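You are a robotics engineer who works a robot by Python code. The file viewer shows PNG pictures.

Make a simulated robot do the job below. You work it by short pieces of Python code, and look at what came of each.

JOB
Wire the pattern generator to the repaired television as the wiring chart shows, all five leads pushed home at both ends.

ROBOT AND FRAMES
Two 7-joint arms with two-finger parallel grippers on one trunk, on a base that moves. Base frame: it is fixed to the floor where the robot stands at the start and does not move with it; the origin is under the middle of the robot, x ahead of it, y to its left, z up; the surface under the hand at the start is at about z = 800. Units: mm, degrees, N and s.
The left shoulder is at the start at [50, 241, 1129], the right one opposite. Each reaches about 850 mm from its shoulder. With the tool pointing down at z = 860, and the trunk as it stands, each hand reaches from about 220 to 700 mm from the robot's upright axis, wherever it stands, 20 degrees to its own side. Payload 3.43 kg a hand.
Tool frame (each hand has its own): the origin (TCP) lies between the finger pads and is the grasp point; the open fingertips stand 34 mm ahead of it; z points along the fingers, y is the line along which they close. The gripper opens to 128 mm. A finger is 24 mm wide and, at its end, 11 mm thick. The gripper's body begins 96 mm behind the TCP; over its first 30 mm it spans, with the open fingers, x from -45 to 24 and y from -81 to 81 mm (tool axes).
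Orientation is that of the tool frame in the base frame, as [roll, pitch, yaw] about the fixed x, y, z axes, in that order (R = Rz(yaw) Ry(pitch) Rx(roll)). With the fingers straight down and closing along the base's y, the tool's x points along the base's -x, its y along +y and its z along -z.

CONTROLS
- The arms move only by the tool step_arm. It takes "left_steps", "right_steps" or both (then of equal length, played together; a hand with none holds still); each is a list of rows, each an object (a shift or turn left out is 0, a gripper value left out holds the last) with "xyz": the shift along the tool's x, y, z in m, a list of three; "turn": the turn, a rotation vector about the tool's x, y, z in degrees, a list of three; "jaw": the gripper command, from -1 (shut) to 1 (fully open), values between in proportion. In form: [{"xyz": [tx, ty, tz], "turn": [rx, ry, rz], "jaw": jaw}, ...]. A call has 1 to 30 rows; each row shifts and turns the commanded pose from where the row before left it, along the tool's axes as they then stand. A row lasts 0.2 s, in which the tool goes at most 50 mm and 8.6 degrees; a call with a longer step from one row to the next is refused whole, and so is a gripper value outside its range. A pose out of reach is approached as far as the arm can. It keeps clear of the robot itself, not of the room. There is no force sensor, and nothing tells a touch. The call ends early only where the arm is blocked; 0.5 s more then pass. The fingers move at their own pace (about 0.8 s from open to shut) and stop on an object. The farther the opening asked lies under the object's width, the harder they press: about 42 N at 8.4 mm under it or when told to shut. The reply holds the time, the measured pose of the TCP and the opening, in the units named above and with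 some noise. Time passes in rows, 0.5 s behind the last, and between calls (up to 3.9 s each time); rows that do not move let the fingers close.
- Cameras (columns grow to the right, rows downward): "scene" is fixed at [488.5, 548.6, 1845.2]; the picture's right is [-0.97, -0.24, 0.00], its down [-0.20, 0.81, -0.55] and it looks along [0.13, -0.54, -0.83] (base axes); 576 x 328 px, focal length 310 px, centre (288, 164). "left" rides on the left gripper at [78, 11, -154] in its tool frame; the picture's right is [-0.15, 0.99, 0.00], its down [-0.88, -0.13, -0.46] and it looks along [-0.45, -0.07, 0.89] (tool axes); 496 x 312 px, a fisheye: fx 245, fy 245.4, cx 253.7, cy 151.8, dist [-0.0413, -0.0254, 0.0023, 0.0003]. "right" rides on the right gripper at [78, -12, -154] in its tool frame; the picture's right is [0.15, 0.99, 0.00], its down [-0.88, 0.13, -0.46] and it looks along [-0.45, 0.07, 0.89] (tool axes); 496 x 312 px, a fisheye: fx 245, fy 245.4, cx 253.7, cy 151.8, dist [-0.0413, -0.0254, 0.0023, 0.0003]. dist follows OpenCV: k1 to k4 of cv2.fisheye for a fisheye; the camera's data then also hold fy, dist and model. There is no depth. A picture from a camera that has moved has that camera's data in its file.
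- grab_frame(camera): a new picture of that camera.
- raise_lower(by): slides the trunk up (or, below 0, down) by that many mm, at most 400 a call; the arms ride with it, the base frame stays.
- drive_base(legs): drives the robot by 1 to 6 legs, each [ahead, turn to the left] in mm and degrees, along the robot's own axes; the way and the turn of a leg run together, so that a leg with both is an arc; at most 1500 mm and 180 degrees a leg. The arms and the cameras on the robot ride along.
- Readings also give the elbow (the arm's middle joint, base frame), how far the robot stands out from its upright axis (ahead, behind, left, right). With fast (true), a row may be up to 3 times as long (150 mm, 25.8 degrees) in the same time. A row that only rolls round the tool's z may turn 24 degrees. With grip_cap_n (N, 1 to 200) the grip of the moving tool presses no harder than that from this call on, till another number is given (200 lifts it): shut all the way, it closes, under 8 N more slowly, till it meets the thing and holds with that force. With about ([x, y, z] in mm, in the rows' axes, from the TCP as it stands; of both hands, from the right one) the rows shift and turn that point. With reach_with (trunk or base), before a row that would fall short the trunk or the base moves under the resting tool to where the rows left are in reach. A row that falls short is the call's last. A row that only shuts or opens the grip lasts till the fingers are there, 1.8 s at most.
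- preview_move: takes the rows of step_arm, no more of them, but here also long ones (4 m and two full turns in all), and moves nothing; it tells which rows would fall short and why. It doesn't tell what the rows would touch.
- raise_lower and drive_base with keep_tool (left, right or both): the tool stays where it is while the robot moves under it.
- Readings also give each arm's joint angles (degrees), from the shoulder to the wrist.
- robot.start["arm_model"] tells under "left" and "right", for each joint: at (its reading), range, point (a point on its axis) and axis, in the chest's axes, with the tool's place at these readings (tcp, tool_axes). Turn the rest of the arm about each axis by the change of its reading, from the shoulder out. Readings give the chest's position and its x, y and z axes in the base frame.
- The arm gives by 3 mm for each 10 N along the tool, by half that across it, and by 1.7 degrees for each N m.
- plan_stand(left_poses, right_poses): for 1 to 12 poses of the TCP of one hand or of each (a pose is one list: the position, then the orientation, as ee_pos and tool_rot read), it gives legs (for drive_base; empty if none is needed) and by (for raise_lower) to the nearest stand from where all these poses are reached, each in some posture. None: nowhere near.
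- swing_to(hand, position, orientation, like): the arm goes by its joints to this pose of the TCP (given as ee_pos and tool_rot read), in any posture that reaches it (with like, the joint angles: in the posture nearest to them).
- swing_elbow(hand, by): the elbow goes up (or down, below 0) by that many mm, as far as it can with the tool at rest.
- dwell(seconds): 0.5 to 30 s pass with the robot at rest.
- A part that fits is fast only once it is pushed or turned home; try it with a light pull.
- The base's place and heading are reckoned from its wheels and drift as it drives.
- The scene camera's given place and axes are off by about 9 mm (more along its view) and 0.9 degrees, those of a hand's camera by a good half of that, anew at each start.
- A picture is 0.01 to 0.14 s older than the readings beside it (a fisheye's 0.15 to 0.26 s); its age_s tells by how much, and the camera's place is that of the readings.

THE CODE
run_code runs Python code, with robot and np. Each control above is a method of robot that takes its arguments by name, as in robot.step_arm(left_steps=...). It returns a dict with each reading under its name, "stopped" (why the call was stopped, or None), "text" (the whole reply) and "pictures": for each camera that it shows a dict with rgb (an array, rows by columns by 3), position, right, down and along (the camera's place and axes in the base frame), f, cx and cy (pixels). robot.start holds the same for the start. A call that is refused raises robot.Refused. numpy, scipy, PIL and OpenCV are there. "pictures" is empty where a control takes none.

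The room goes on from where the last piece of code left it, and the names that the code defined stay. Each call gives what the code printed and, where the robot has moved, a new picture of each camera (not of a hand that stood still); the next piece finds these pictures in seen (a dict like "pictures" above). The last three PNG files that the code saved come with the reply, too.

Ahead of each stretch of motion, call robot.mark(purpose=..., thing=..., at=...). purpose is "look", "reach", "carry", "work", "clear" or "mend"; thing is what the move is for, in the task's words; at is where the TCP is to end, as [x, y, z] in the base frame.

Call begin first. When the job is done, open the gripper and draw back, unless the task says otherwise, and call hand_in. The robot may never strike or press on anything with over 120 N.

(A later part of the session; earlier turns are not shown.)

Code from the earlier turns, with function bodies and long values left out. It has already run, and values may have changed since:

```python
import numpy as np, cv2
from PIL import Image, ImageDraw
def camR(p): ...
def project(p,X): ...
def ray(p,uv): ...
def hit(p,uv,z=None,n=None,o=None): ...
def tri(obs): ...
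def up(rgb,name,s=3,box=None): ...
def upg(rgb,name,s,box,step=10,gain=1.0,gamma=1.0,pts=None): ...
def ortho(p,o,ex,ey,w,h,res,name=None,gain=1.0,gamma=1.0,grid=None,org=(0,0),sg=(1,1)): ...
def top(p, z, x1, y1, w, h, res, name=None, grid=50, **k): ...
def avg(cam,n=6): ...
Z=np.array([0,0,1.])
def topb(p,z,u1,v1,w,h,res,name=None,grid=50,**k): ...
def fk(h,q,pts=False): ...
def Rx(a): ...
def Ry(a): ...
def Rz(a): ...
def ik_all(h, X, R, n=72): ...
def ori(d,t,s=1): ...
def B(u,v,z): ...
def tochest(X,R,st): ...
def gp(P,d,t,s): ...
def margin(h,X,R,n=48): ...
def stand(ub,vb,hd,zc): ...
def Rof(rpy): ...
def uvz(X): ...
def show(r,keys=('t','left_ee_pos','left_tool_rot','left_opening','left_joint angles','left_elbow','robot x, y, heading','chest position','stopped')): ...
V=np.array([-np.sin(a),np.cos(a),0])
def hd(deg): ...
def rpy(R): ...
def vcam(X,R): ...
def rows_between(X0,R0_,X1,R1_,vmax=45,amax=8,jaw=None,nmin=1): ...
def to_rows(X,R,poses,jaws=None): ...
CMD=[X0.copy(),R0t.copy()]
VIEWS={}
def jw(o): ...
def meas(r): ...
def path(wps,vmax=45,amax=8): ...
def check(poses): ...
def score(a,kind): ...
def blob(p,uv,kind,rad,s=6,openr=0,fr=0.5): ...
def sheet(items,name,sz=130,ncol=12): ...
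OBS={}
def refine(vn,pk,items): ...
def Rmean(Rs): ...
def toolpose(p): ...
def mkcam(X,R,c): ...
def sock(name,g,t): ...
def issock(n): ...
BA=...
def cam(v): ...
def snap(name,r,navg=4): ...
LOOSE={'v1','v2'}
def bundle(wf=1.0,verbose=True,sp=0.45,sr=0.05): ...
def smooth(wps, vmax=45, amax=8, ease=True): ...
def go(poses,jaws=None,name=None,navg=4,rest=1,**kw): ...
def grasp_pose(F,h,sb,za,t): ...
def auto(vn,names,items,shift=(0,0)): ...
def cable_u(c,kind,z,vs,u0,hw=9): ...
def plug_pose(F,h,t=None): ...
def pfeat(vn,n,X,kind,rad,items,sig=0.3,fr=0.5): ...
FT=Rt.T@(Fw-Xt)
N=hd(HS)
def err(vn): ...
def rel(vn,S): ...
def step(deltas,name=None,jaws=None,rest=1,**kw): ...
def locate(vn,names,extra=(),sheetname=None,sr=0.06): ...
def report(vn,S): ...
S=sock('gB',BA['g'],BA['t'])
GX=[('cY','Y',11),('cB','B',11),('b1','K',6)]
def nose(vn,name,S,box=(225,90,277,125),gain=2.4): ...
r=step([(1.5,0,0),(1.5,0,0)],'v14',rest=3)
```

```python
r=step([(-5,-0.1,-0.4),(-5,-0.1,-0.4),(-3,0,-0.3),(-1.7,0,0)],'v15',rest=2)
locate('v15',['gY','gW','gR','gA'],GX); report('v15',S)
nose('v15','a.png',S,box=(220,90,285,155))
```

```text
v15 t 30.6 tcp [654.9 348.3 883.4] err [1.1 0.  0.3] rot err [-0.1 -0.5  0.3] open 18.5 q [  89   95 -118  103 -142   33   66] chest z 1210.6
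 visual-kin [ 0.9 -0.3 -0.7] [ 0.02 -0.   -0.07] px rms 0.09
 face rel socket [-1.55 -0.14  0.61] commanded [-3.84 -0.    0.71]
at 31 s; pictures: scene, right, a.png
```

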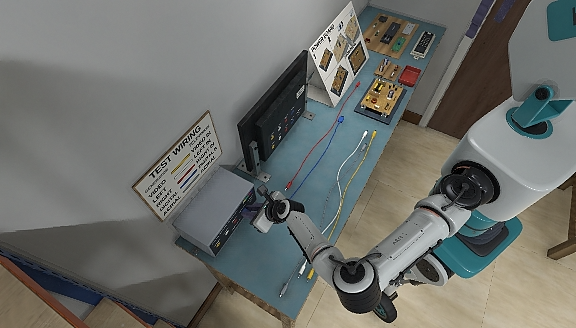

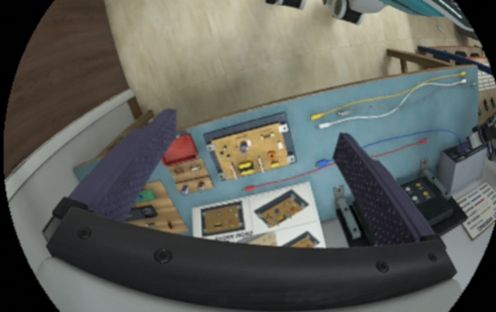

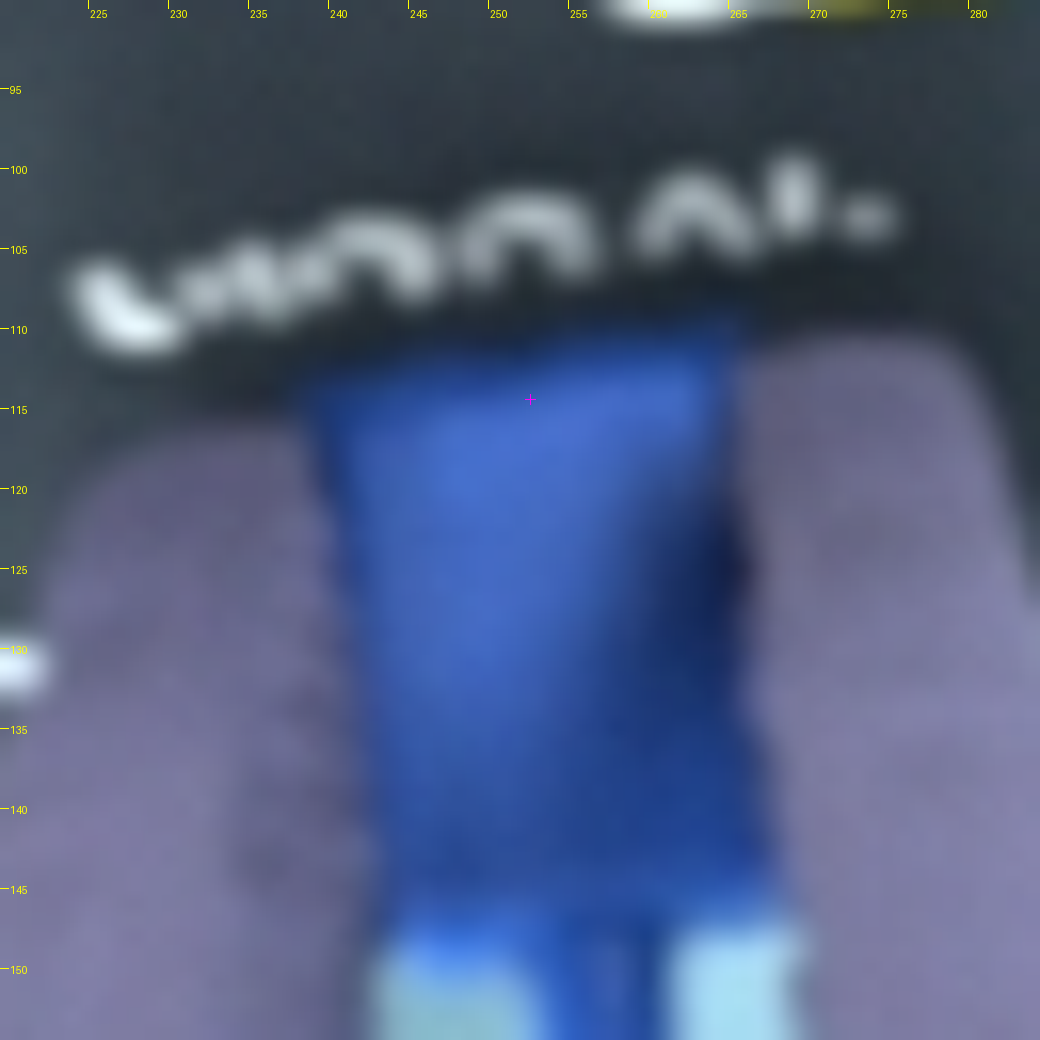

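```python
def overview(name='a.png'):
    Rn=avg('right',4); Sn=avg('scene',4)
    a=topb(Rn,805,760,560,1100,420,0.7); b=topb(Sn,805,760,560,1100,420,0.7)
    Image.fromarray(np.vstack([a,b])).save(name); return Rn,Sn
Rn,Sn=overview()
# chart letter position from v1 and L1
Xc,e=tri([(cam('v1'),(78.7,38.5)),(cam('L1'),(454.8,171.3))]); print('right end of blue bar',uvz(Xc),e)
chartB=Xc-hd(89.1)*112
for h_ in(0,-20,-40,-60):
  for z_,t_ in((960,45),(1000,45),(1000,52),(1040,45)):
    print(h_,z_,t_,[project(mkcam(B(600,v_,z_),ori(hd(h_),t_),BA['c']),chartB).round().tolist() for v_ in(250,180,120)])
```

```text
right end of blue bar [ 854.3  354.7 1000. ] [array([ 0. , -0.2]), array([-0. , -0.1])]
0 960 45 [[234.0, -60.0], [178.0, -47.0], [136.0, -31.0]]
0 1000 45 [[239.0, -37.0], [186.0, -25.0], [146.0, -12.0]]
0 1000 52 [[242.0, -19.0], [192.0, -9.0], [153.0, 3.0]]
0 1040 45 [[243.0, -15.0], [194.0, -5.0], [156.0, 7.0]]
-20 960 45 [[164.0, -39.0], [114.0, -11.0], [77.0, 16.0]]
-20 1000 45 [[173.0, -18.0], [126.0, 8.0], [90.0, 33.0]]
-20 1000 52 [[179.0, -2.0], [133.0, 21.0], [98.0, 43.0]]
-20 1040 45 [[182.0, 3.0], [138.0, 26.0], [104.0, 49.0]]
-40 960 45 [[102.0, -0.0], [61.0, 41.0], [32.0, 79.0]]
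-40 1000 45 [[116.0, 19.0], [77.0, 58.0], [49.0, 93.0]]
-40 1000 52 [[123.0, 31.0], [84.0, 66.0], [55.0, 98.0]]
-40 1040 45 [[128.0, 37.0], [92.0, 73.0], [66.0, 106.0]]
-60 960 45 [[53.0, 55.0], [24.0, 108.0], [7.0, 155.0]]
-60 1000 45 [[70.0, 71.0], [43.0, 121.0], [27.0, 165.0]]
-60 1000 52 [[76.0, 78.0], [47.0, 124.0], [28.0, 166.0]]
-60 1040 45 [[87.0, 86.0], [62.0, 133.0], [47.0, 173.0]]
at 31 s; pictures: a.png
```

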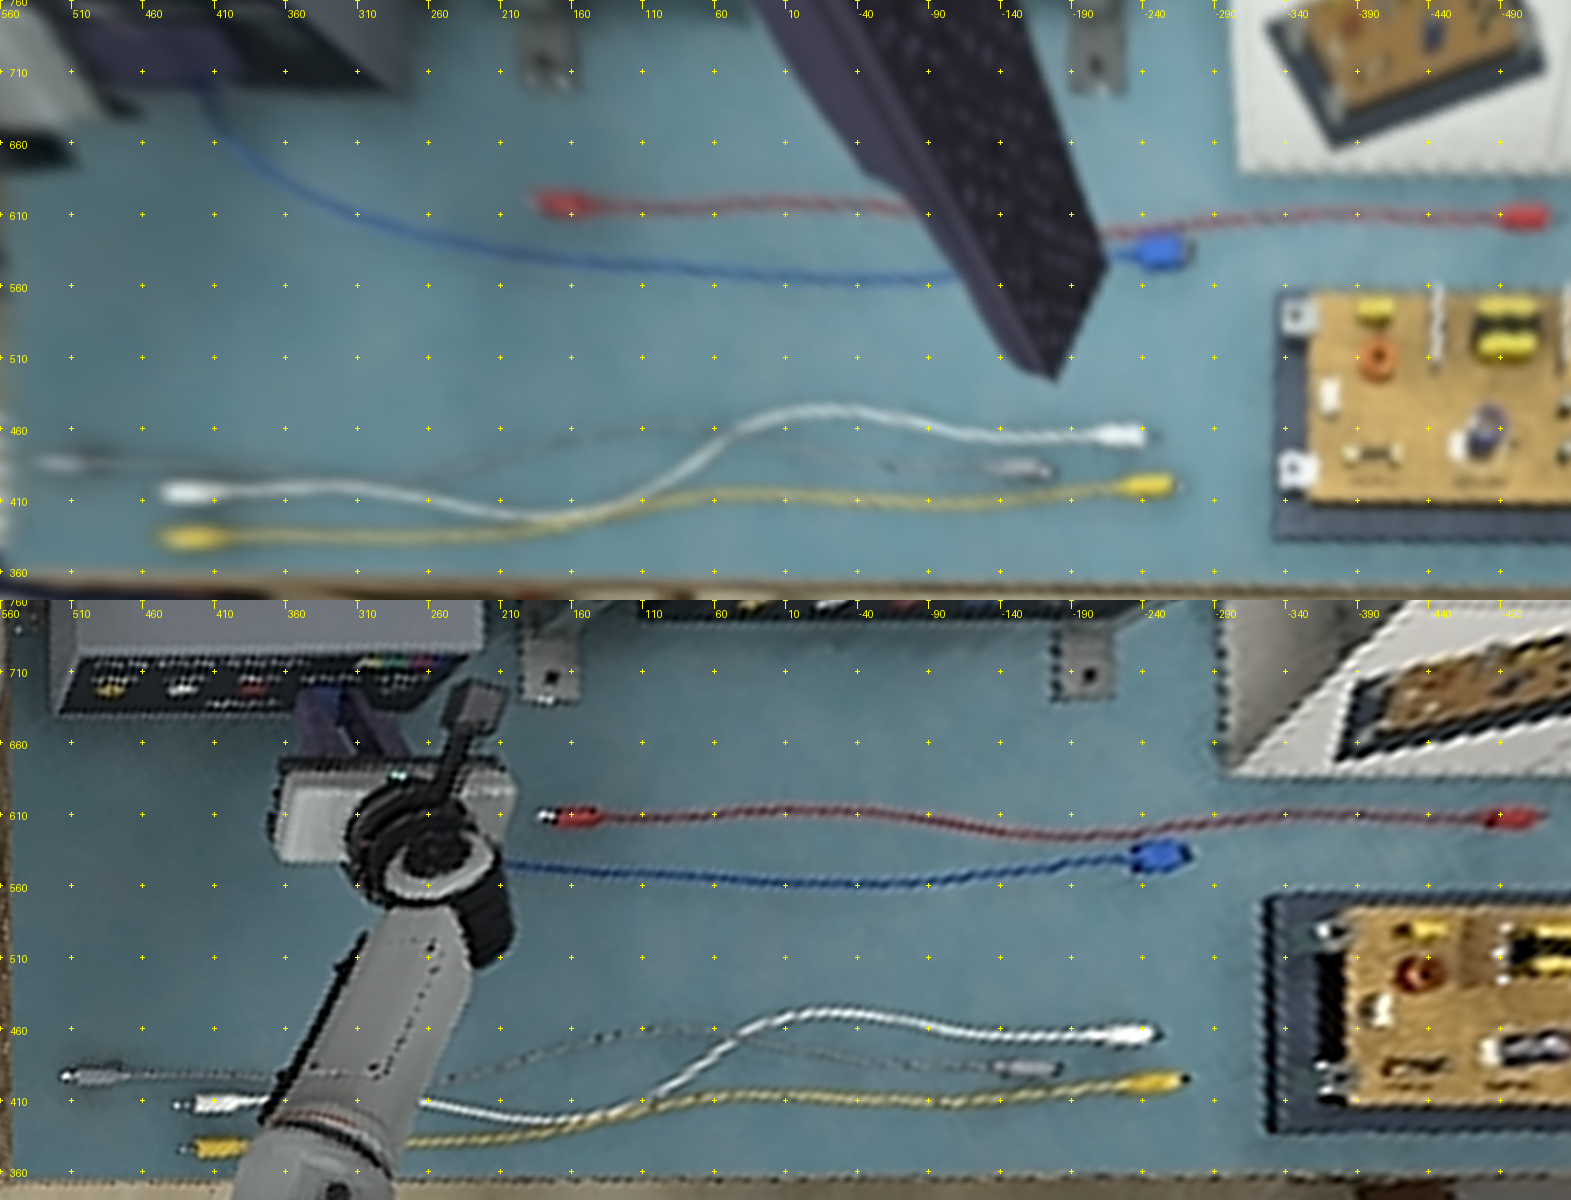

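```python
ims=[topb(cam(v),806.5,640,195,70,50,0.1,None,grid=10,gamma=0.7) for v in('v1','v2','v6','v15')]
Image.fromarray(np.vstack([np.hstack(ims[:2]),np.hstack(ims[2:])])).save('a.png')
```

```text
at 31 s; pictures: a.png
```

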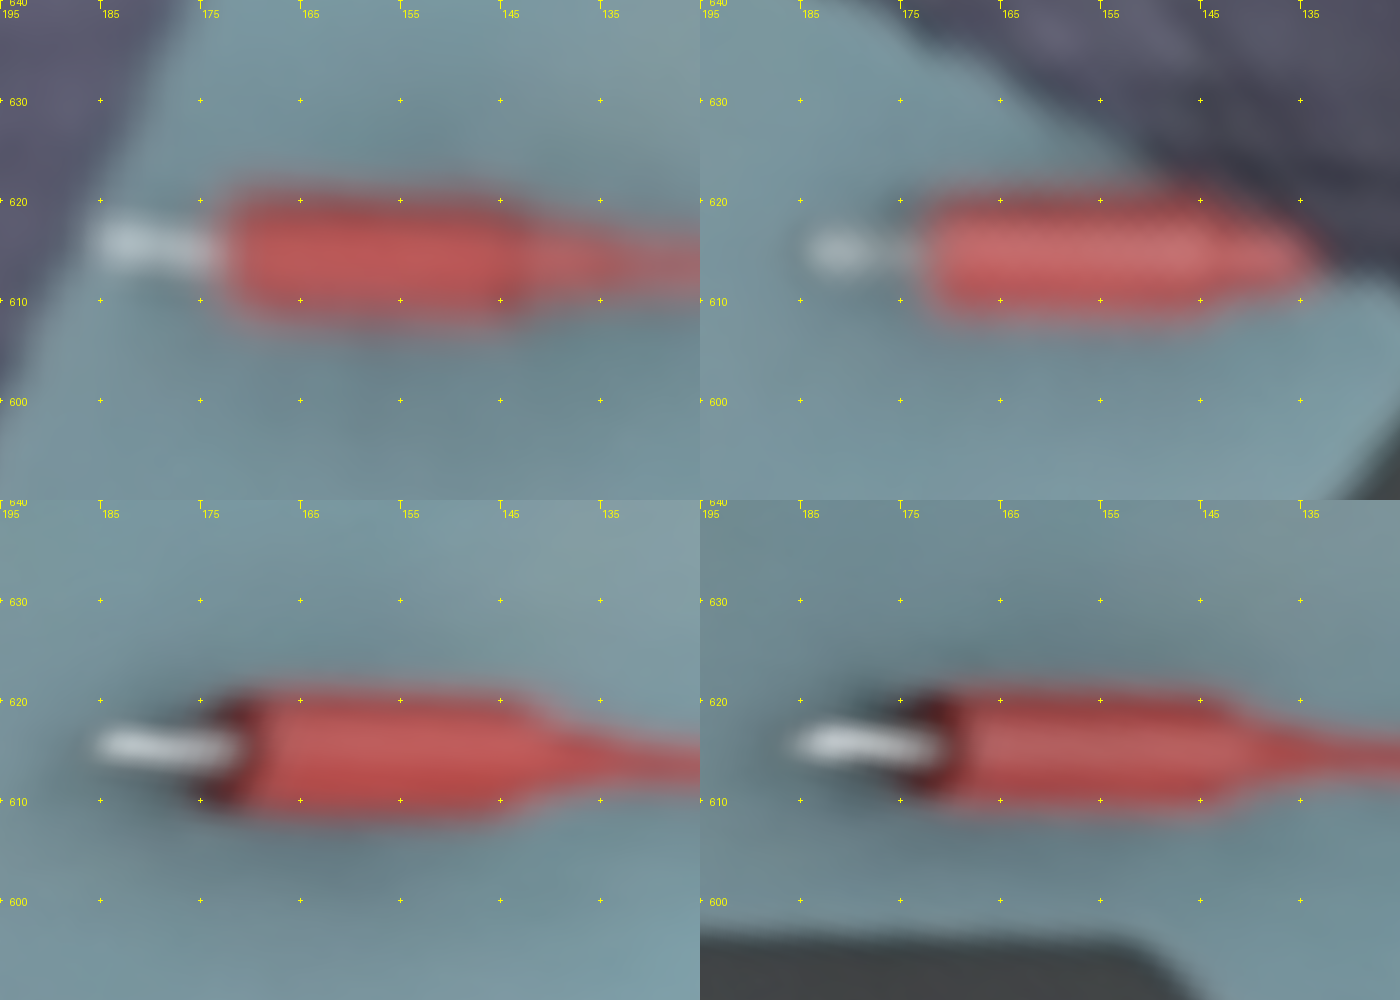

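```python
def release_and(wps,opening=32,opening2=None,name=None,thing='',vmax=45):
    robot.mark(purpose='clear',thing=thing,at=(CMD[0]-N*18+Z*28).round().tolist())
    X,R=CMD; X1=X+N*2.0
    poses=[(X1,R),(X1,R)]; r=go(poses,[jw(opening),None])
    return X1,R
HOME={'gB':dict(face=-1.3,up=0.62,left=-0.1)}
X1,R1_=release_and([],thing='blue plug in generator DIGITAL')
Xg,Rg=grasp_pose(B(615.1,171.7,0),89,20.8,801.0,42)
robot.mark(purpose='reach',thing='red lead, generator end',at=Xg.round().tolist())
poses=smooth([(X1-N*20+Z*35,R1_),(B(612,215,905),ori(hd(62),42)),(Xg+Z*40,Rg),(Xg+Z*17,Rg)])
print(len(poses))
if check(poses):
    r=go(poses,[None]*4+[jw(28)]+[None]*(len(poses)-5),'w1')
    up(VIEWS['w1']['rgb'],'a.png',3); topb(cam('w1'),806.5,640,195,70,50,0.1,'b.png',grid=10,gamma=0.7)
```

```text
None t 31.4 tcp [653.6 349.  882.6] err [-2.1  0.7 -0.4] rot err [0.1 0.2 0.2] open 31.6 q [  89   95 -118  103 -140   33   65] chest z 1209.6
15
w1 t 34.8 tcp [613.1 135.4 851.5] err [-1.4 -1.6  0.2] rot err [-0.2 -0.   0.1] open 27.6 q [  77   29 -102   62 -113  104  150] chest z 1207.0
at 35 s; pictures: scene, left, a.png, b.png
```

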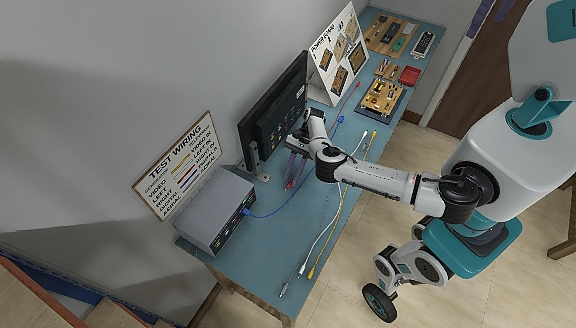

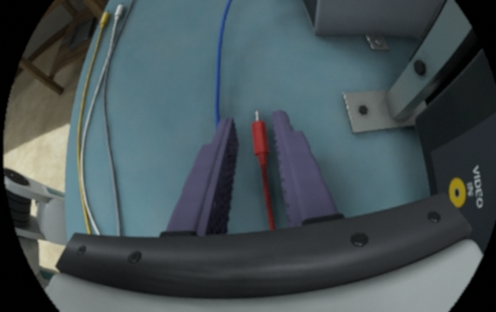

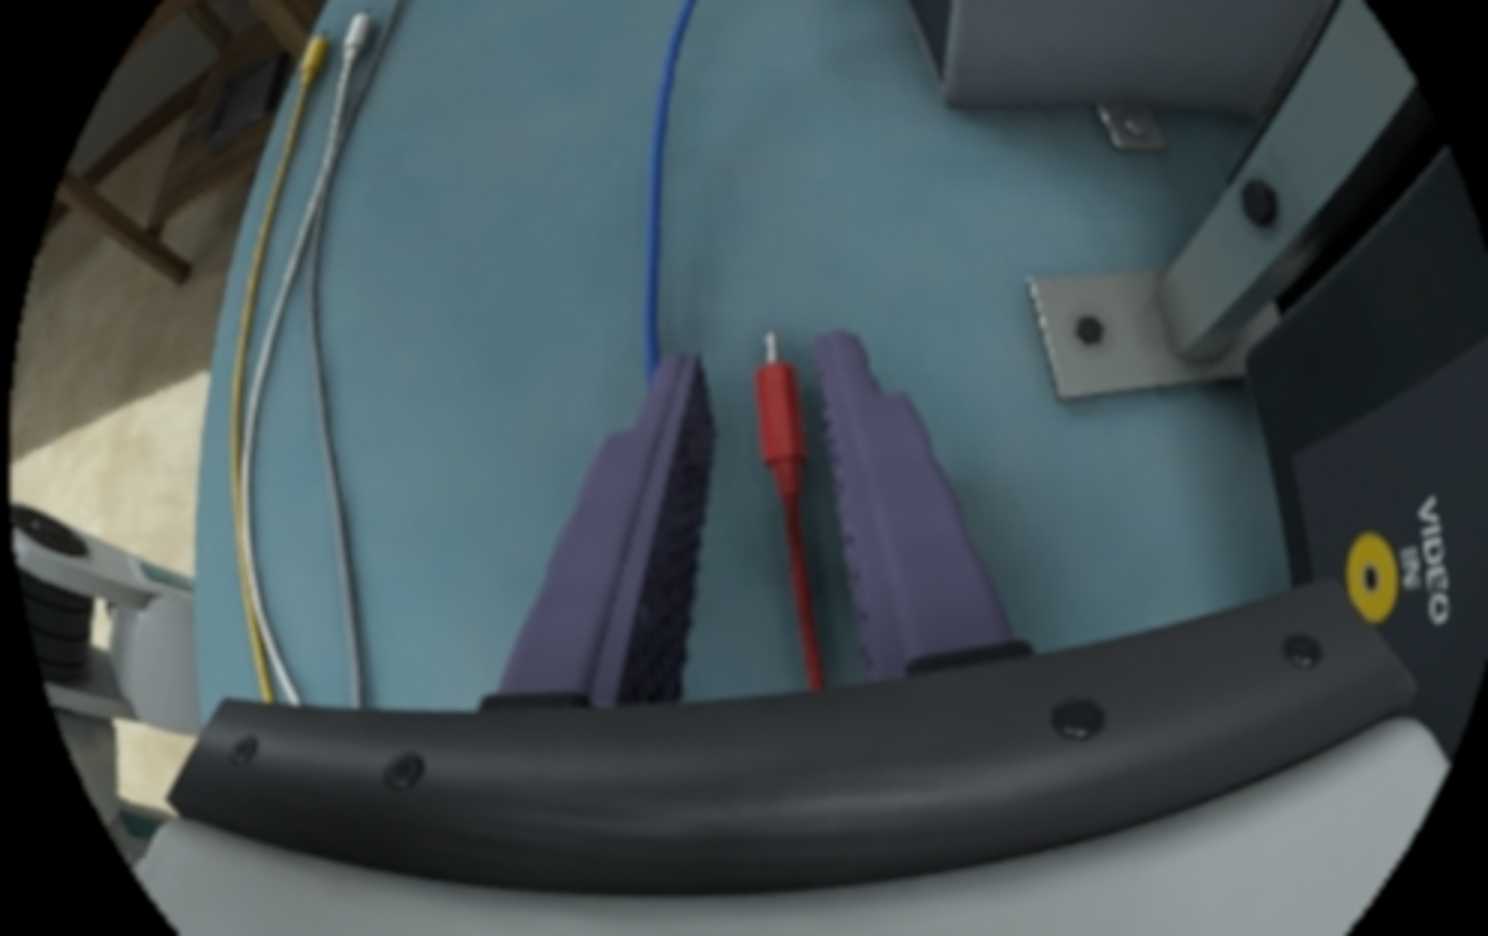

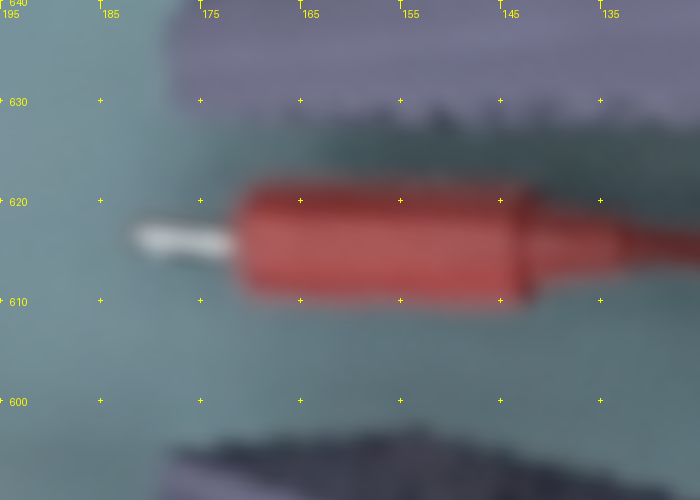

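```python
items=[]; pfeat('w1','b1',BA['pts']['b1'],'K',8,items,.2); pfeat('w1','s1l',BA['pts']['s1l'],'K',12,items,.25); auto('w1',['tY'],items); sheet(items,'a.png',ncol=5,sz=200)
USE=None
bundle(1,2)
def rca_fit(c,F0,h0,z=806.4,kind='R',show=None):
    # outline of the body in a top view aligned with the plug
    d=hd(h0); l=np.cross(Z,d); o=np.array([F0[0],F0[1],z])+d*22+l*20
    im=ortho(c,o,-d,-l,70,40,0.1,None,gamma=0.75,grid=5,org=(22,20),sg=(-1,-1)); return im
ims=[rca_fit(cam(v),B(615.1,171.7,0),89) for v in('v1','v6','v15','w1')]
Image.fromarray(np.vstack([np.hstack(ims[:2]),np.hstack(ims[2:])])).save('b.png')
```

```text
cost 60.5 n 424
c [-9.94, -0.25, 11.95, 0.29, 0.18, 0.59] +- [0.86, 0.24, 0.8, 0.07, 0.09, 0.1]
g [692.99, 396.13, 853.1, -0.85, 48.18] +- [0.4, 0.29, 1.13, 0.12, 0.14]
t [726.23, -20.16, 893.49, -0.92, 50.08, 55.26] +- [0.74, 0.42, 1.15, 0.17, 0.14, 0.31]
f [33.87, 11.24, 0.13, 0.79] +- [0.61, 0.15, 0.53, 0.24]
{'b1': [714.9, 170.1, 803.9], 'b2': [707.4, -209.6, 805.9], 'cB': [691.3, 287.4, 896.4], 'cY': [691.8, 328.0, 896.7], 'pB1': [570.8, 277.2, 808.5], 'pB2': [583.5, -381.2, 808.9], 's1l': [741.8, 169.6, 877.5], 's1u': [742.2, 169.9, 977.6], 's2l': [734.9, -210.2, 878.6]}
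v9 [ 0.32 -0.39  0.05  0.    0.   -0.02]
v10 [-0.32 -0.11  0.09 -0.   -0.01 -0.02]
v11 [-1.3   0.37 -0.04  0.    0.02 -0.04]
v12 [ 0.19 -0.01 -0.03  0.    0.   -0.  ]
v13 [-0.02 -0.03 -0.35  0.01 -0.   -0.02]
v14 [-0.34  0.22 -0.17  0.02 -0.    0.01]
v15 [ 0.85 -0.28 -0.71  0.    0.   -0.02]
w1 [ 0.18  0.18  1.98 -0.   -0.03  0.01]
v15 {'gY': [0.1, -0.0], 'gW': [0.0, -0.1], 'gR': [0.2, -0.1], 'gA': [-0.1, 0.1], 'cY': [-0.0, -0.0], 'cB': [-0.0, -0.1], 'b1': [-0.1, 0.1]}
w1 {'b1': [0.1, -0.0], 's1l': [-0.1, -0.3], 'tY': [0.1, 0.1]}
at 35 s; pictures: a.png, b.png
```

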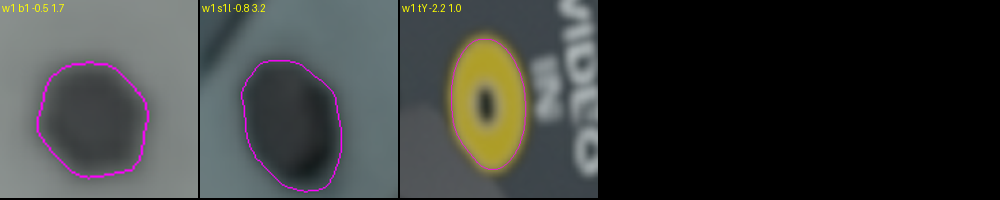

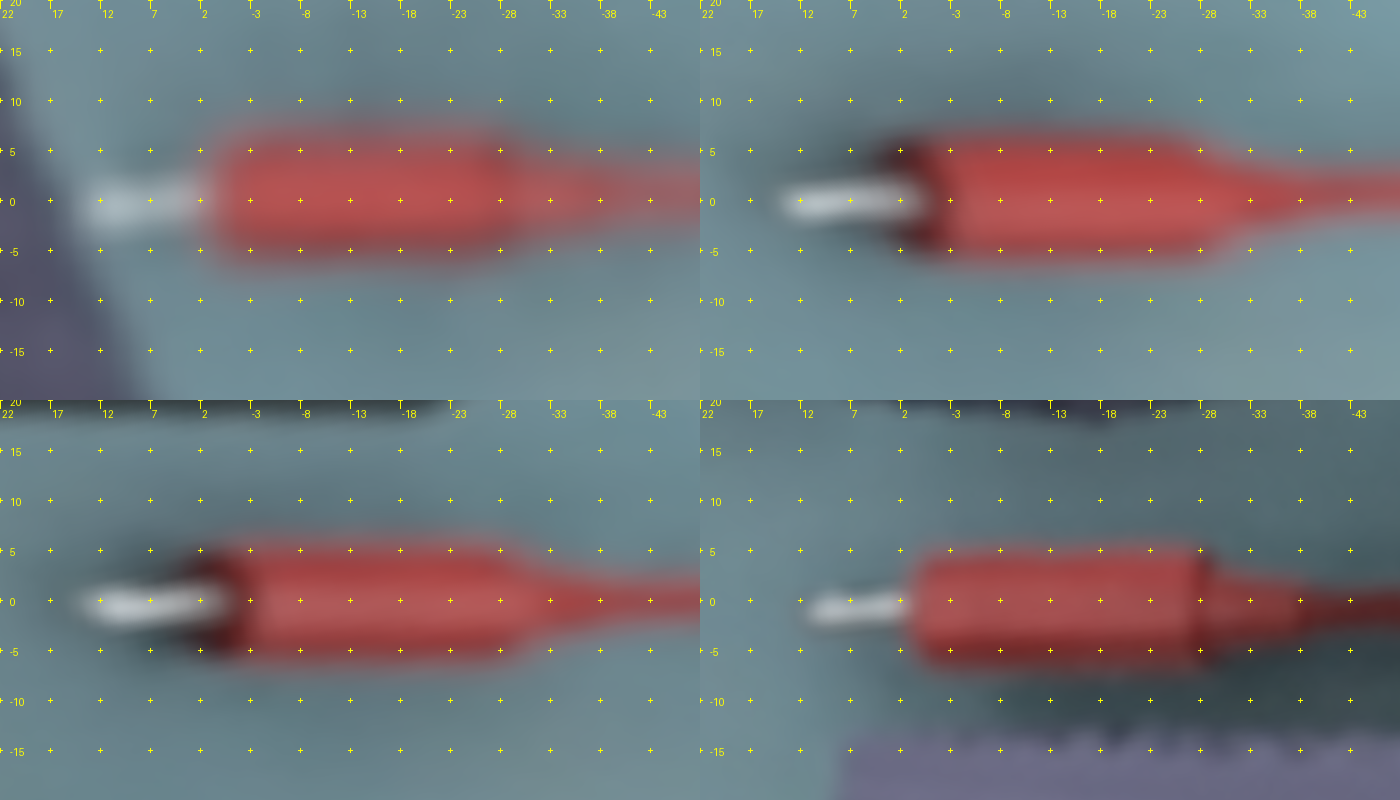

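```python
LOOSE|={'w1','v11'}
def kerr(vn): p=VIEWS[vn]; return p['tool'][0]-p['cmd'][0]
Xg,Rg=grasp_pose(B(615.5,171.2,0),89,20.8,801.2,42)
poses=smooth([(Xg-kerr('w1')*0.8,Rg)],vmax=12)
r=go(poses+[poses[-1]],[None]*len(poses)+[-1.0],'w2',rest=1)
def tie(vn,feats,sheetname=None):
    items=[]
    for f in feats:
        if issock(f): auto(vn,[f],items)
        else:
            c=cam(vn); X=BA['pts'][f]; sc=245/np.linalg.norm(X-c['position']); kind,rad={'b':('K',4.0),'s':('K',6),'cY':('Y',6.5),'cB':('B',6.5)}[f if f[0]=='c' else f[0]]
            pfeat(vn,f,X,kind,rad*sc+2.5,items,0.25,fr=.55 if f=='cB' else .5)
    if sheetname: sheet(items,sheetname,ncol=10,sz=130)
    locate(vn,[])
tie('w2',['b1','s1l','tY'],'b.png')
rca_fit(cam('w2'),B(615.5,171.2,0),89).save('a.png')
```

```text
w2 t 36.6 tcp [615.6 138.  834.7] err [-0.4  0.1  0.4] rot err [-0.2 -0.  -0. ] open 10.6 q [  75   28 -103   59 -114  102  149] chest z 1207.0
 visual-kin [ 0.5 -0.1 -1.3] [ 0.   -0.02 -0.01] px rms 0.13
at 37 s; pictures: scene, left, b.png, a.png
```

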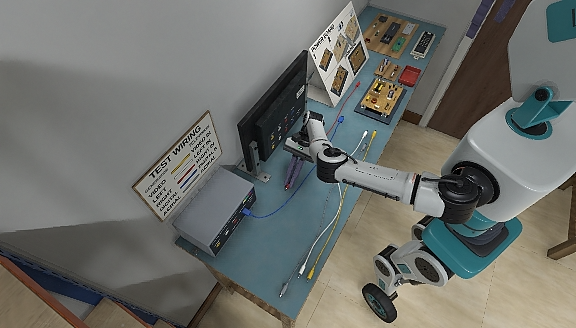

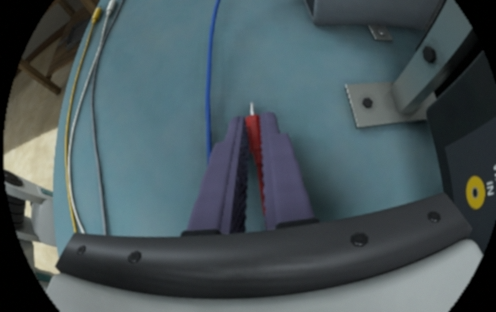

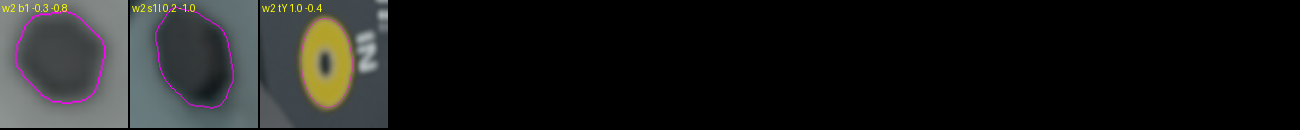

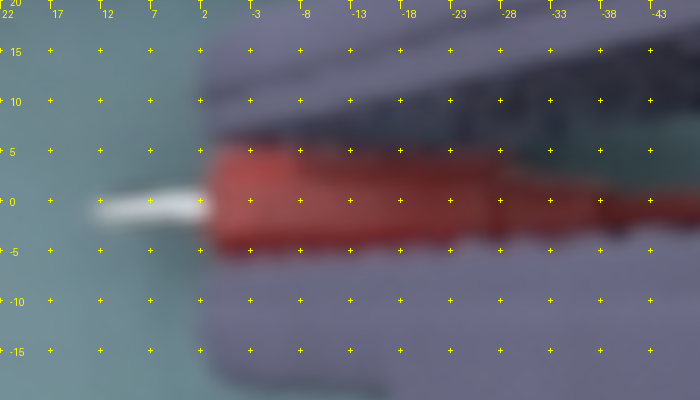

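```python
for v in('v9','v10','v11','v13','v14'):
    for k in list(OBS):
        if k[0]==v: del OBS[k]
bundle(1,1)
def inhand(vn,name=None,box=(236,94,268,134),**k): return upg(VIEWS[vn]['rgb'],name,20,box,step=2,gamma=0.7,**k)
Xt,Rt=VIEWS['w2']['tool2']; print(uvz(Xt))
# top view in hand axes
def handview(vn,zc,rad=None):
    Xt,Rt=VIEWS[vn].get('tool2',VIEWS[vn]['tool']); d=np.cross(Rt[:,1],Z); d/=np.linalg.norm(d); d*=np.sign(d@Rt[:,2]); l=np.cross(Z,d)
    o=Xt*[1,1,0]+Z*zc
    return ortho(cam(vn),o+d*55+l*15,-l,-d,30,60,0.06,None,gamma=0.7,grid=5,org=(15,55),sg=(-1,-1)),o,d,l
im,o,d,l=handview('w2',806); Image.fromarray(np.hstack([np.array(im)[:800],inhand('w2')])).save('a.png')
```

```text
cost 41.5 n 336
c [-10.08, -0.44, 12.46, 0.28, 0.15, 0.5] +- [0.86, 0.25, 0.8, 0.07, 0.09, 0.1]
g [692.49, 395.87, 853.26, -0.78, 47.99] +- [0.42, 0.34, 1.14, 0.13, 0.15]
t [726.31, -19.74, 893.86, -0.83, 50.07, 55.07] +- [0.74, 0.43, 1.14, 0.17, 0.14, 0.31]
f [33.93, 11.22, 0.04, 0.7] +- [0.61, 0.15, 0.52, 0.24]
{'b1': [714.3, 170.6, 804.5], 'b2': [707.6, -209.0, 806.8], 'cB': [690.9, 287.6, 896.5], 'cY': [691.3, 328.1, 896.8], 'pB1': [570.8, 277.3, 808.3], 'pB2': [583.9, -380.4, 810.0], 's1l': [741.4, 170.2, 878.1], 's1u': [742.2, 170.5, 977.5], 's2l': [735.0, -209.5, 879.4]}
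v5 [-0.44  0.14 -0.27  0.01  0.    0.  ]
v6 [ 0.24  0.21 -0.1  -0.02  0.01  0.11]
v7 [-0.43  0.46  0.42  0.01  0.01 -0.01]
v8 [-0.05 -0.35  0.49  0.03 -0.02  0.  ]
v12 [-0.11  0.02  0.03  0.    0.   -0.02]
v15 [ 0.54 -0.25 -0.63  0.01  0.   -0.04]
w1 [-0.5   0.32  3.29  0.01 -0.1   0.11]
w2 [-0.01  0.03 -0.13  0.01 -0.01 -0.01]
[615.5 138.  834.6]
at 37 s; pictures: a.png
```

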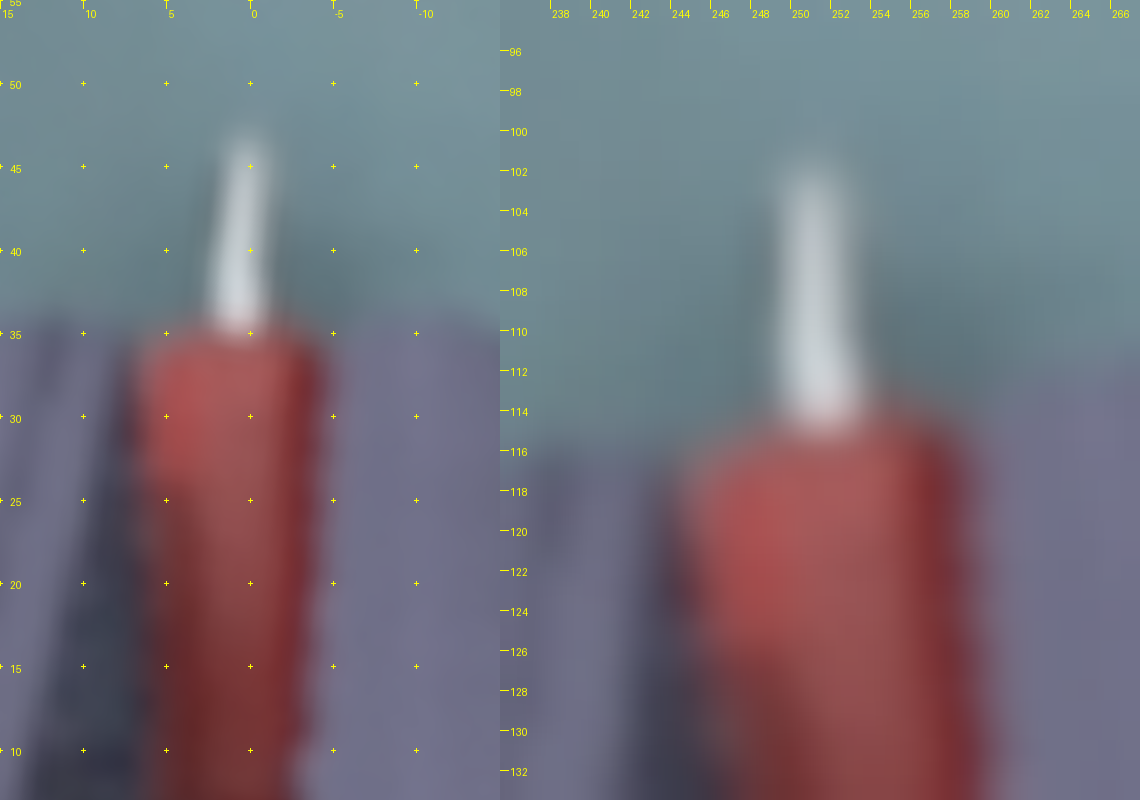

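```python
HS=-0.82; N=hd(HS); Lf=np.cross(Z,N)
def set_plug(vn,along,left,zc):
    global FT
    im,o,d,l=handview(vn,zc); Xt,Rt=VIEWS[vn].get('tool2',VIEWS[vn]['tool']); Pw=o+d*along+l*left; FT=Rt.T@(Pw-Xt); print('tip',uvz(Pw),'in tool',FT.round(2)); return Pw
Pw=set_plug('w2',46.5,0.45,806.0)   # FT is now the pin's tip
S=sock('gR',BA['g'],BA['t'])
robot.mark(purpose='carry',thing='red lead to generator RIGHT',at=plug_pose(S-N*5,HS)[0].round().tolist())
poses=smooth([plug_pose(Pw+Z*45+V*10,86),plug_pose(B(620,310,885),40),plug_pose(S-N*50+Z*8,HS),plug_pose(S-N*25+Z*0.5,HS),plug_pose(S-N*7+Z*0.5,HS)],vmax=35)
print(len(poses))
if check(poses):
    r=go(poses,None,'w3',rest=2); tie('w3',['gY','gW','gR','gA','cY','cB','b1'],'b.png'); report('w3',S)
    Image.fromarray(np.hstack([inhand('w2'),inhand('w3',box=(232,84,272,124),gain=1.6,pts=[project(cam('w3'),S)])])).save('a.png')
```

```text
tip [615.9 184.5 806. ] in tool [15.65 -0.45 52.28]
16
w3 t 40.4 tcp [638.1 395.4 879.8] err [-0.8 -0.8 -2.3] rot err [0.1 0.1 0.2] open 10.6 q [  80  101 -110  102 -135   27   57] chest z 1205.2
 visual-kin [ 0.3 -0.1  0.7] [0.01 0.01 0.  ] px rms 0.08
 face rel socket [-7.44 -0.68 -1.2 ] commanded [-7.  -0.   0.5]
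at 41 s; pictures: scene, left, b.png, a.png
```

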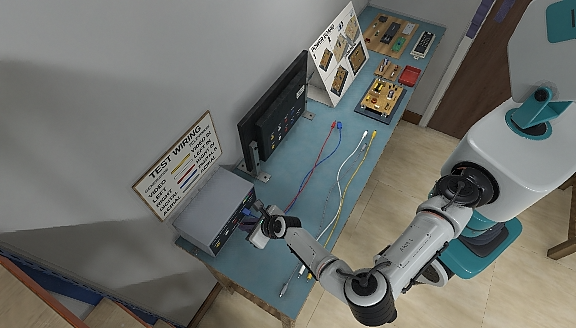

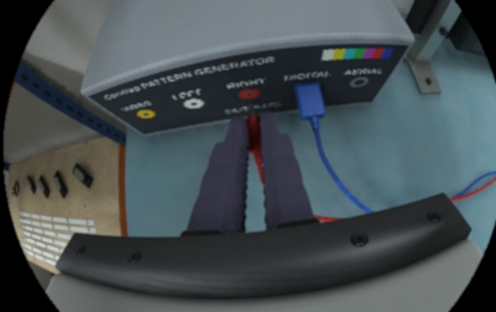

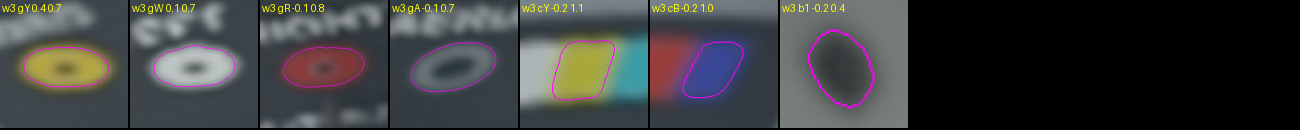

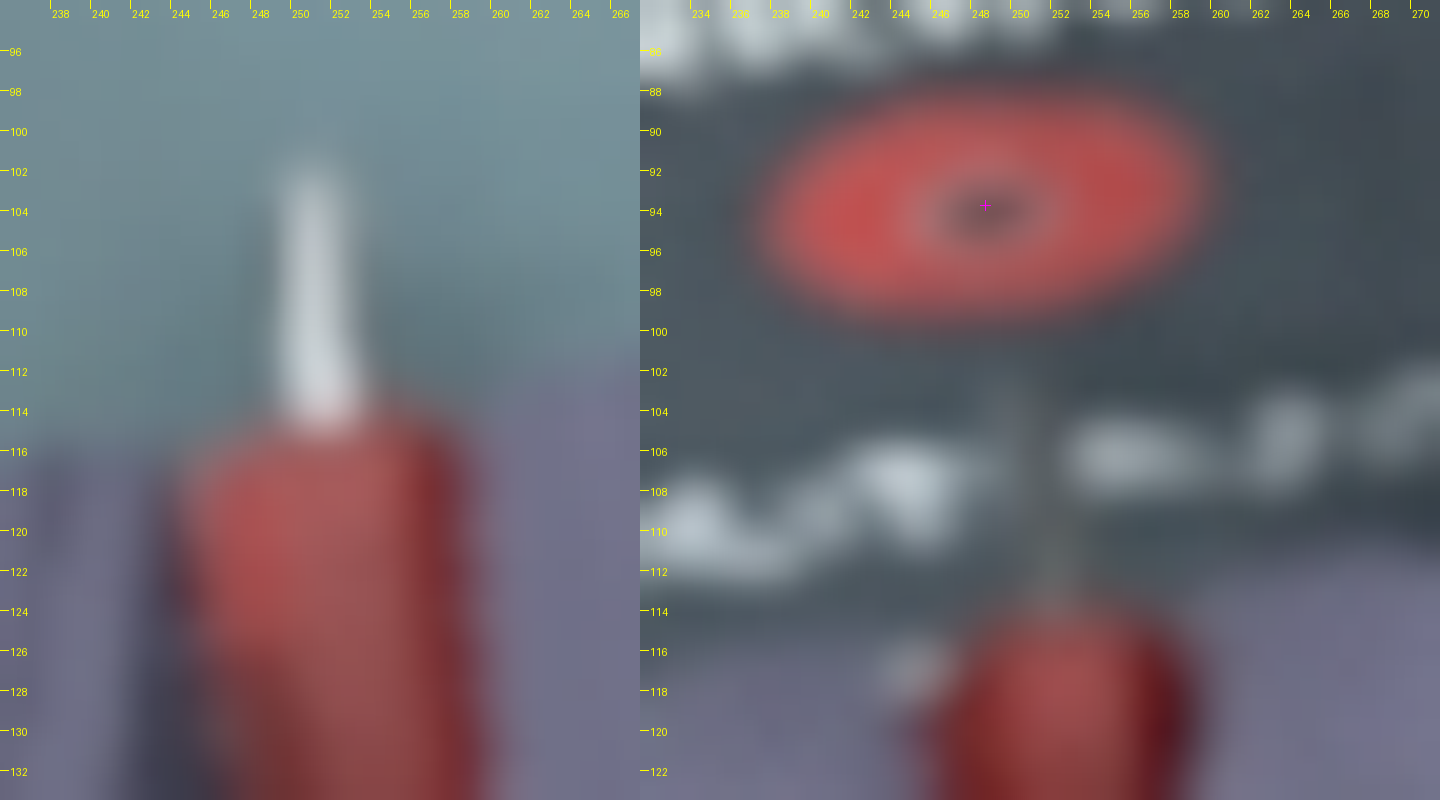

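```python
robot.mark(purpose='work',thing='red plug into generator RIGHT',at=plug_pose(S+N*13,HS)[0].round().tolist())
r=step([(1.5,0.6,1.7),(2,0,0),(1.7,0,0)],'w4',rest=2); tie('w4',['gY','gW','gA','cY','cB','b1']); report('w4',S)
inhand('w4','a.png',box=(232,88,272,124),gain=1.6,pts=[project(cam('w4'),S)])
```

```text
w4 t 41.6 tcp [643.6 395.8 881.9] err [-0.4 -0.9 -1.9] rot err [0.2 0.1 0.2] open 10.6 q [  80  100 -110  101 -133   27   55] chest z 1205.2
 visual-kin [ 0.1 -0.1 -0. ] [ 0.01  0.01 -0.02] px rms 0.08
 face rel socket [-2.21 -0.25  0.21] commanded [-1.8  0.6  2.2]
at 42 s; pictures: scene, left, a.png
```

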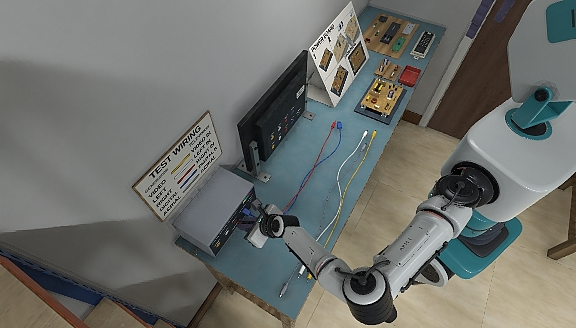

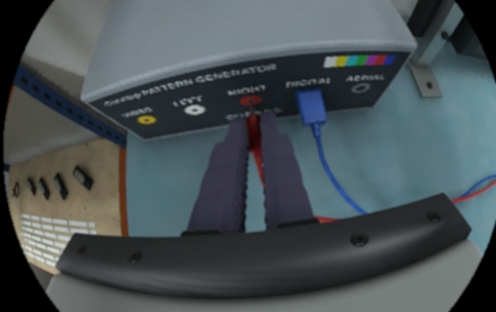

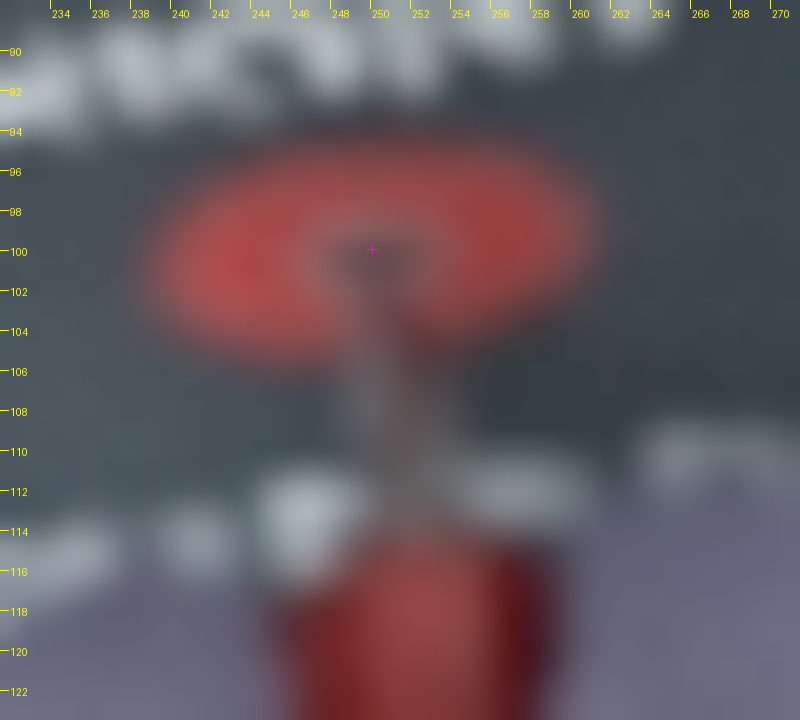

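```python
r=step([(1.5,0.2,0.2),(1.5,0,0),(2,0,0),(2.5,0,0)],'w5',rest=2); tie('w5',['gY','gW','gA','cY','cB','b1']); report('w5',S)
inhand('w5','a.png',box=(232,92,272,128),gain=1.6,pts=[project(cam('w5'),S)])
```

```text
w5 t 42.9 tcp [648.4 396.1 882.9] err [-3.2 -0.7 -1.1] rot err [0.1 0.1 0.1] open 10.6 q [  80  100 -109  100 -132   27   54] chest z 1205.3
 visual-kin [ 0.5 -0.2  0.3] [ 0.02  0.   -0.02] px rms 0.08
 face rel socket [2.89 0.04 1.47] commanded [5.7 0.8 2.4]
at 43 s; pictures: scene, left, a.png
```

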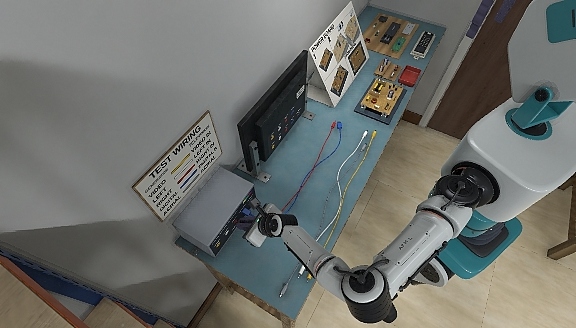

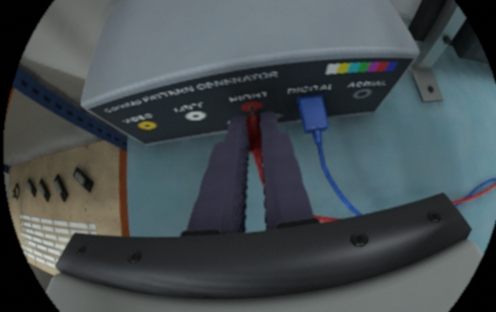

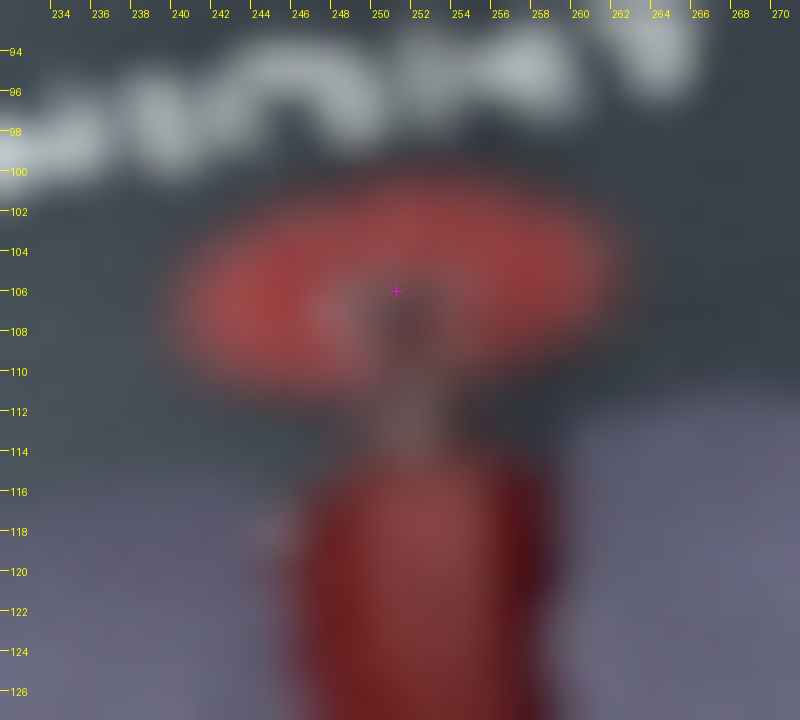

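```python
r=step([(2.5,0,0.6),(2.5,0,0),(2.5,0,0),(2.5,0,0),(2,0,0),(1.5,0,0)],'w6',rest=3); tie('w6',['gY','gW','gA','cY','cB','b1']); report('w6',S)
inhand('w6','a.png',box=(232,100,272,150),gain=1.6,pts=[project(cam('w6'),S)])
```

```text
w6 t 44.8 tcp [658.8 395.7 883.8] err [-6.3 -0.9 -0.9] rot err [-0.   0.5  0.1] open 10.6 q [  79   98 -108   97 -128   27   51] chest z 1207.0
 visual-kin [ 0.5  0.3 -0.4] [ 0.01 -0.    0.01] px rms 0.08
 face rel socket [13.19  0.19  1.34] commanded [19.2  0.8  3. ]
at 45 s; pictures: scene, left, a.png
```

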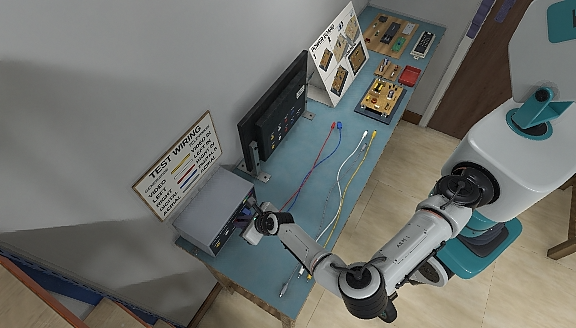

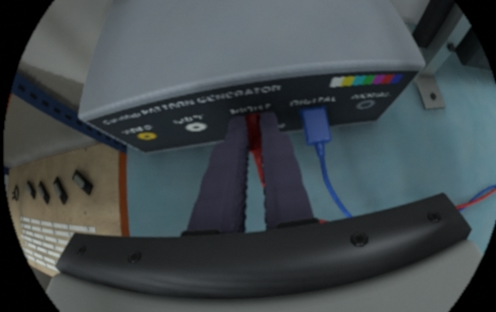

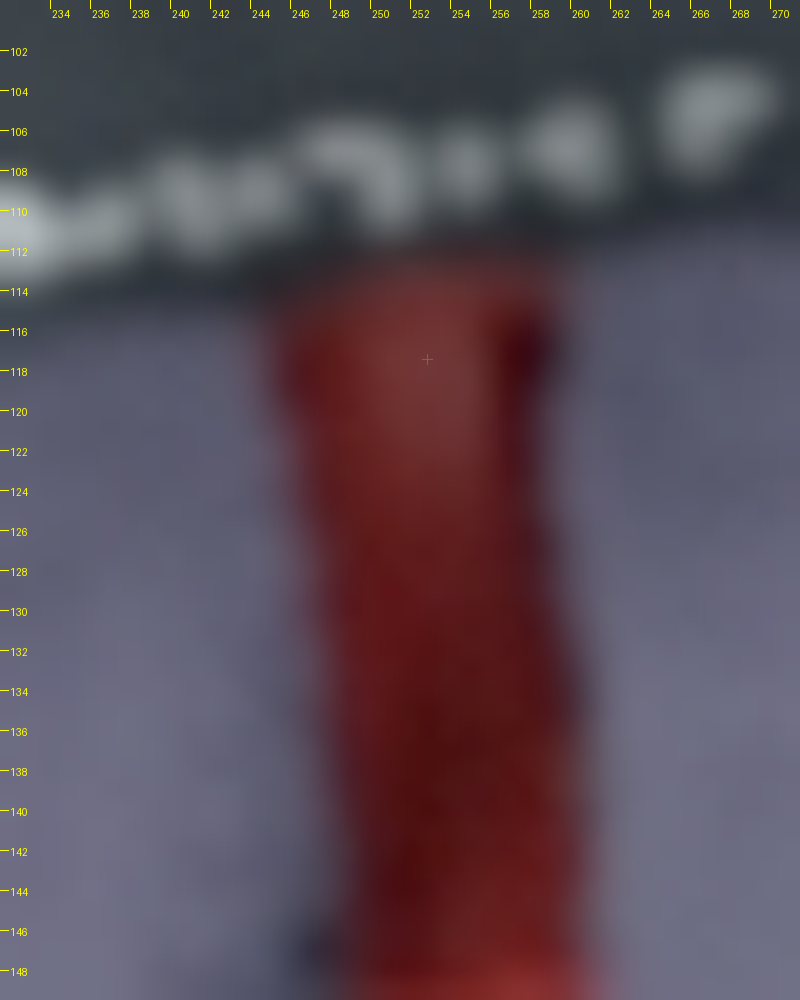

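```python
GF=['gY','gW','gA','cY','cB','b1']
r=step([(1.7,0,0),(1.7,0,0)],'w7',rest=2); tie('w7',GF); report('w7',S)
a0=rel('w6',S)[0]; a1=rel('w7',S)[0]
if abs(a1-a0)<0.5:
    r=step([(-4.5,0,0),(-4.5,0,0),(-2.7,0,0)],'w8',rest=2); tie('w8',GF); report('w8',S)
    Image.fromarray(np.hstack([inhand(v,box=(236,104,270,160),gain=1.6,pts=[project(cam(v),S)]) for v in('w7','w8')])).save('a.png')
```

```text
w7 t 45.7 tcp [659.6 395.6 883.4] err [-8.9 -1.  -1.2] rot err [0.  0.9 0.1] open 10.6 q [  79   97 -108   96 -127   27   50] chest z 1206.3
 visual-kin [0.1 0.6 0.1] [ 0.   -0.   -0.01] px rms 0.08
 face rel socket [13.28  0.35  1.06] commanded [22.6  0.8  3. ]
w8 t 46.8 tcp [658.1 395.9 883.7] err [ 1.3 -0.8 -1. ] rot err [ 0.1 -0.3  0.2] open 10.6 q [  79   98 -108   98 -131   26   54] chest z 1207.3
 visual-kin [ 0.8  0.2 -1. ] [0.01 0.   0.02] px rms 0.1
 face rel socket [13.11  0.39  1.26] commanded [10.9  0.8  3. ]
at 47 s; pictures: scene, a.png
```

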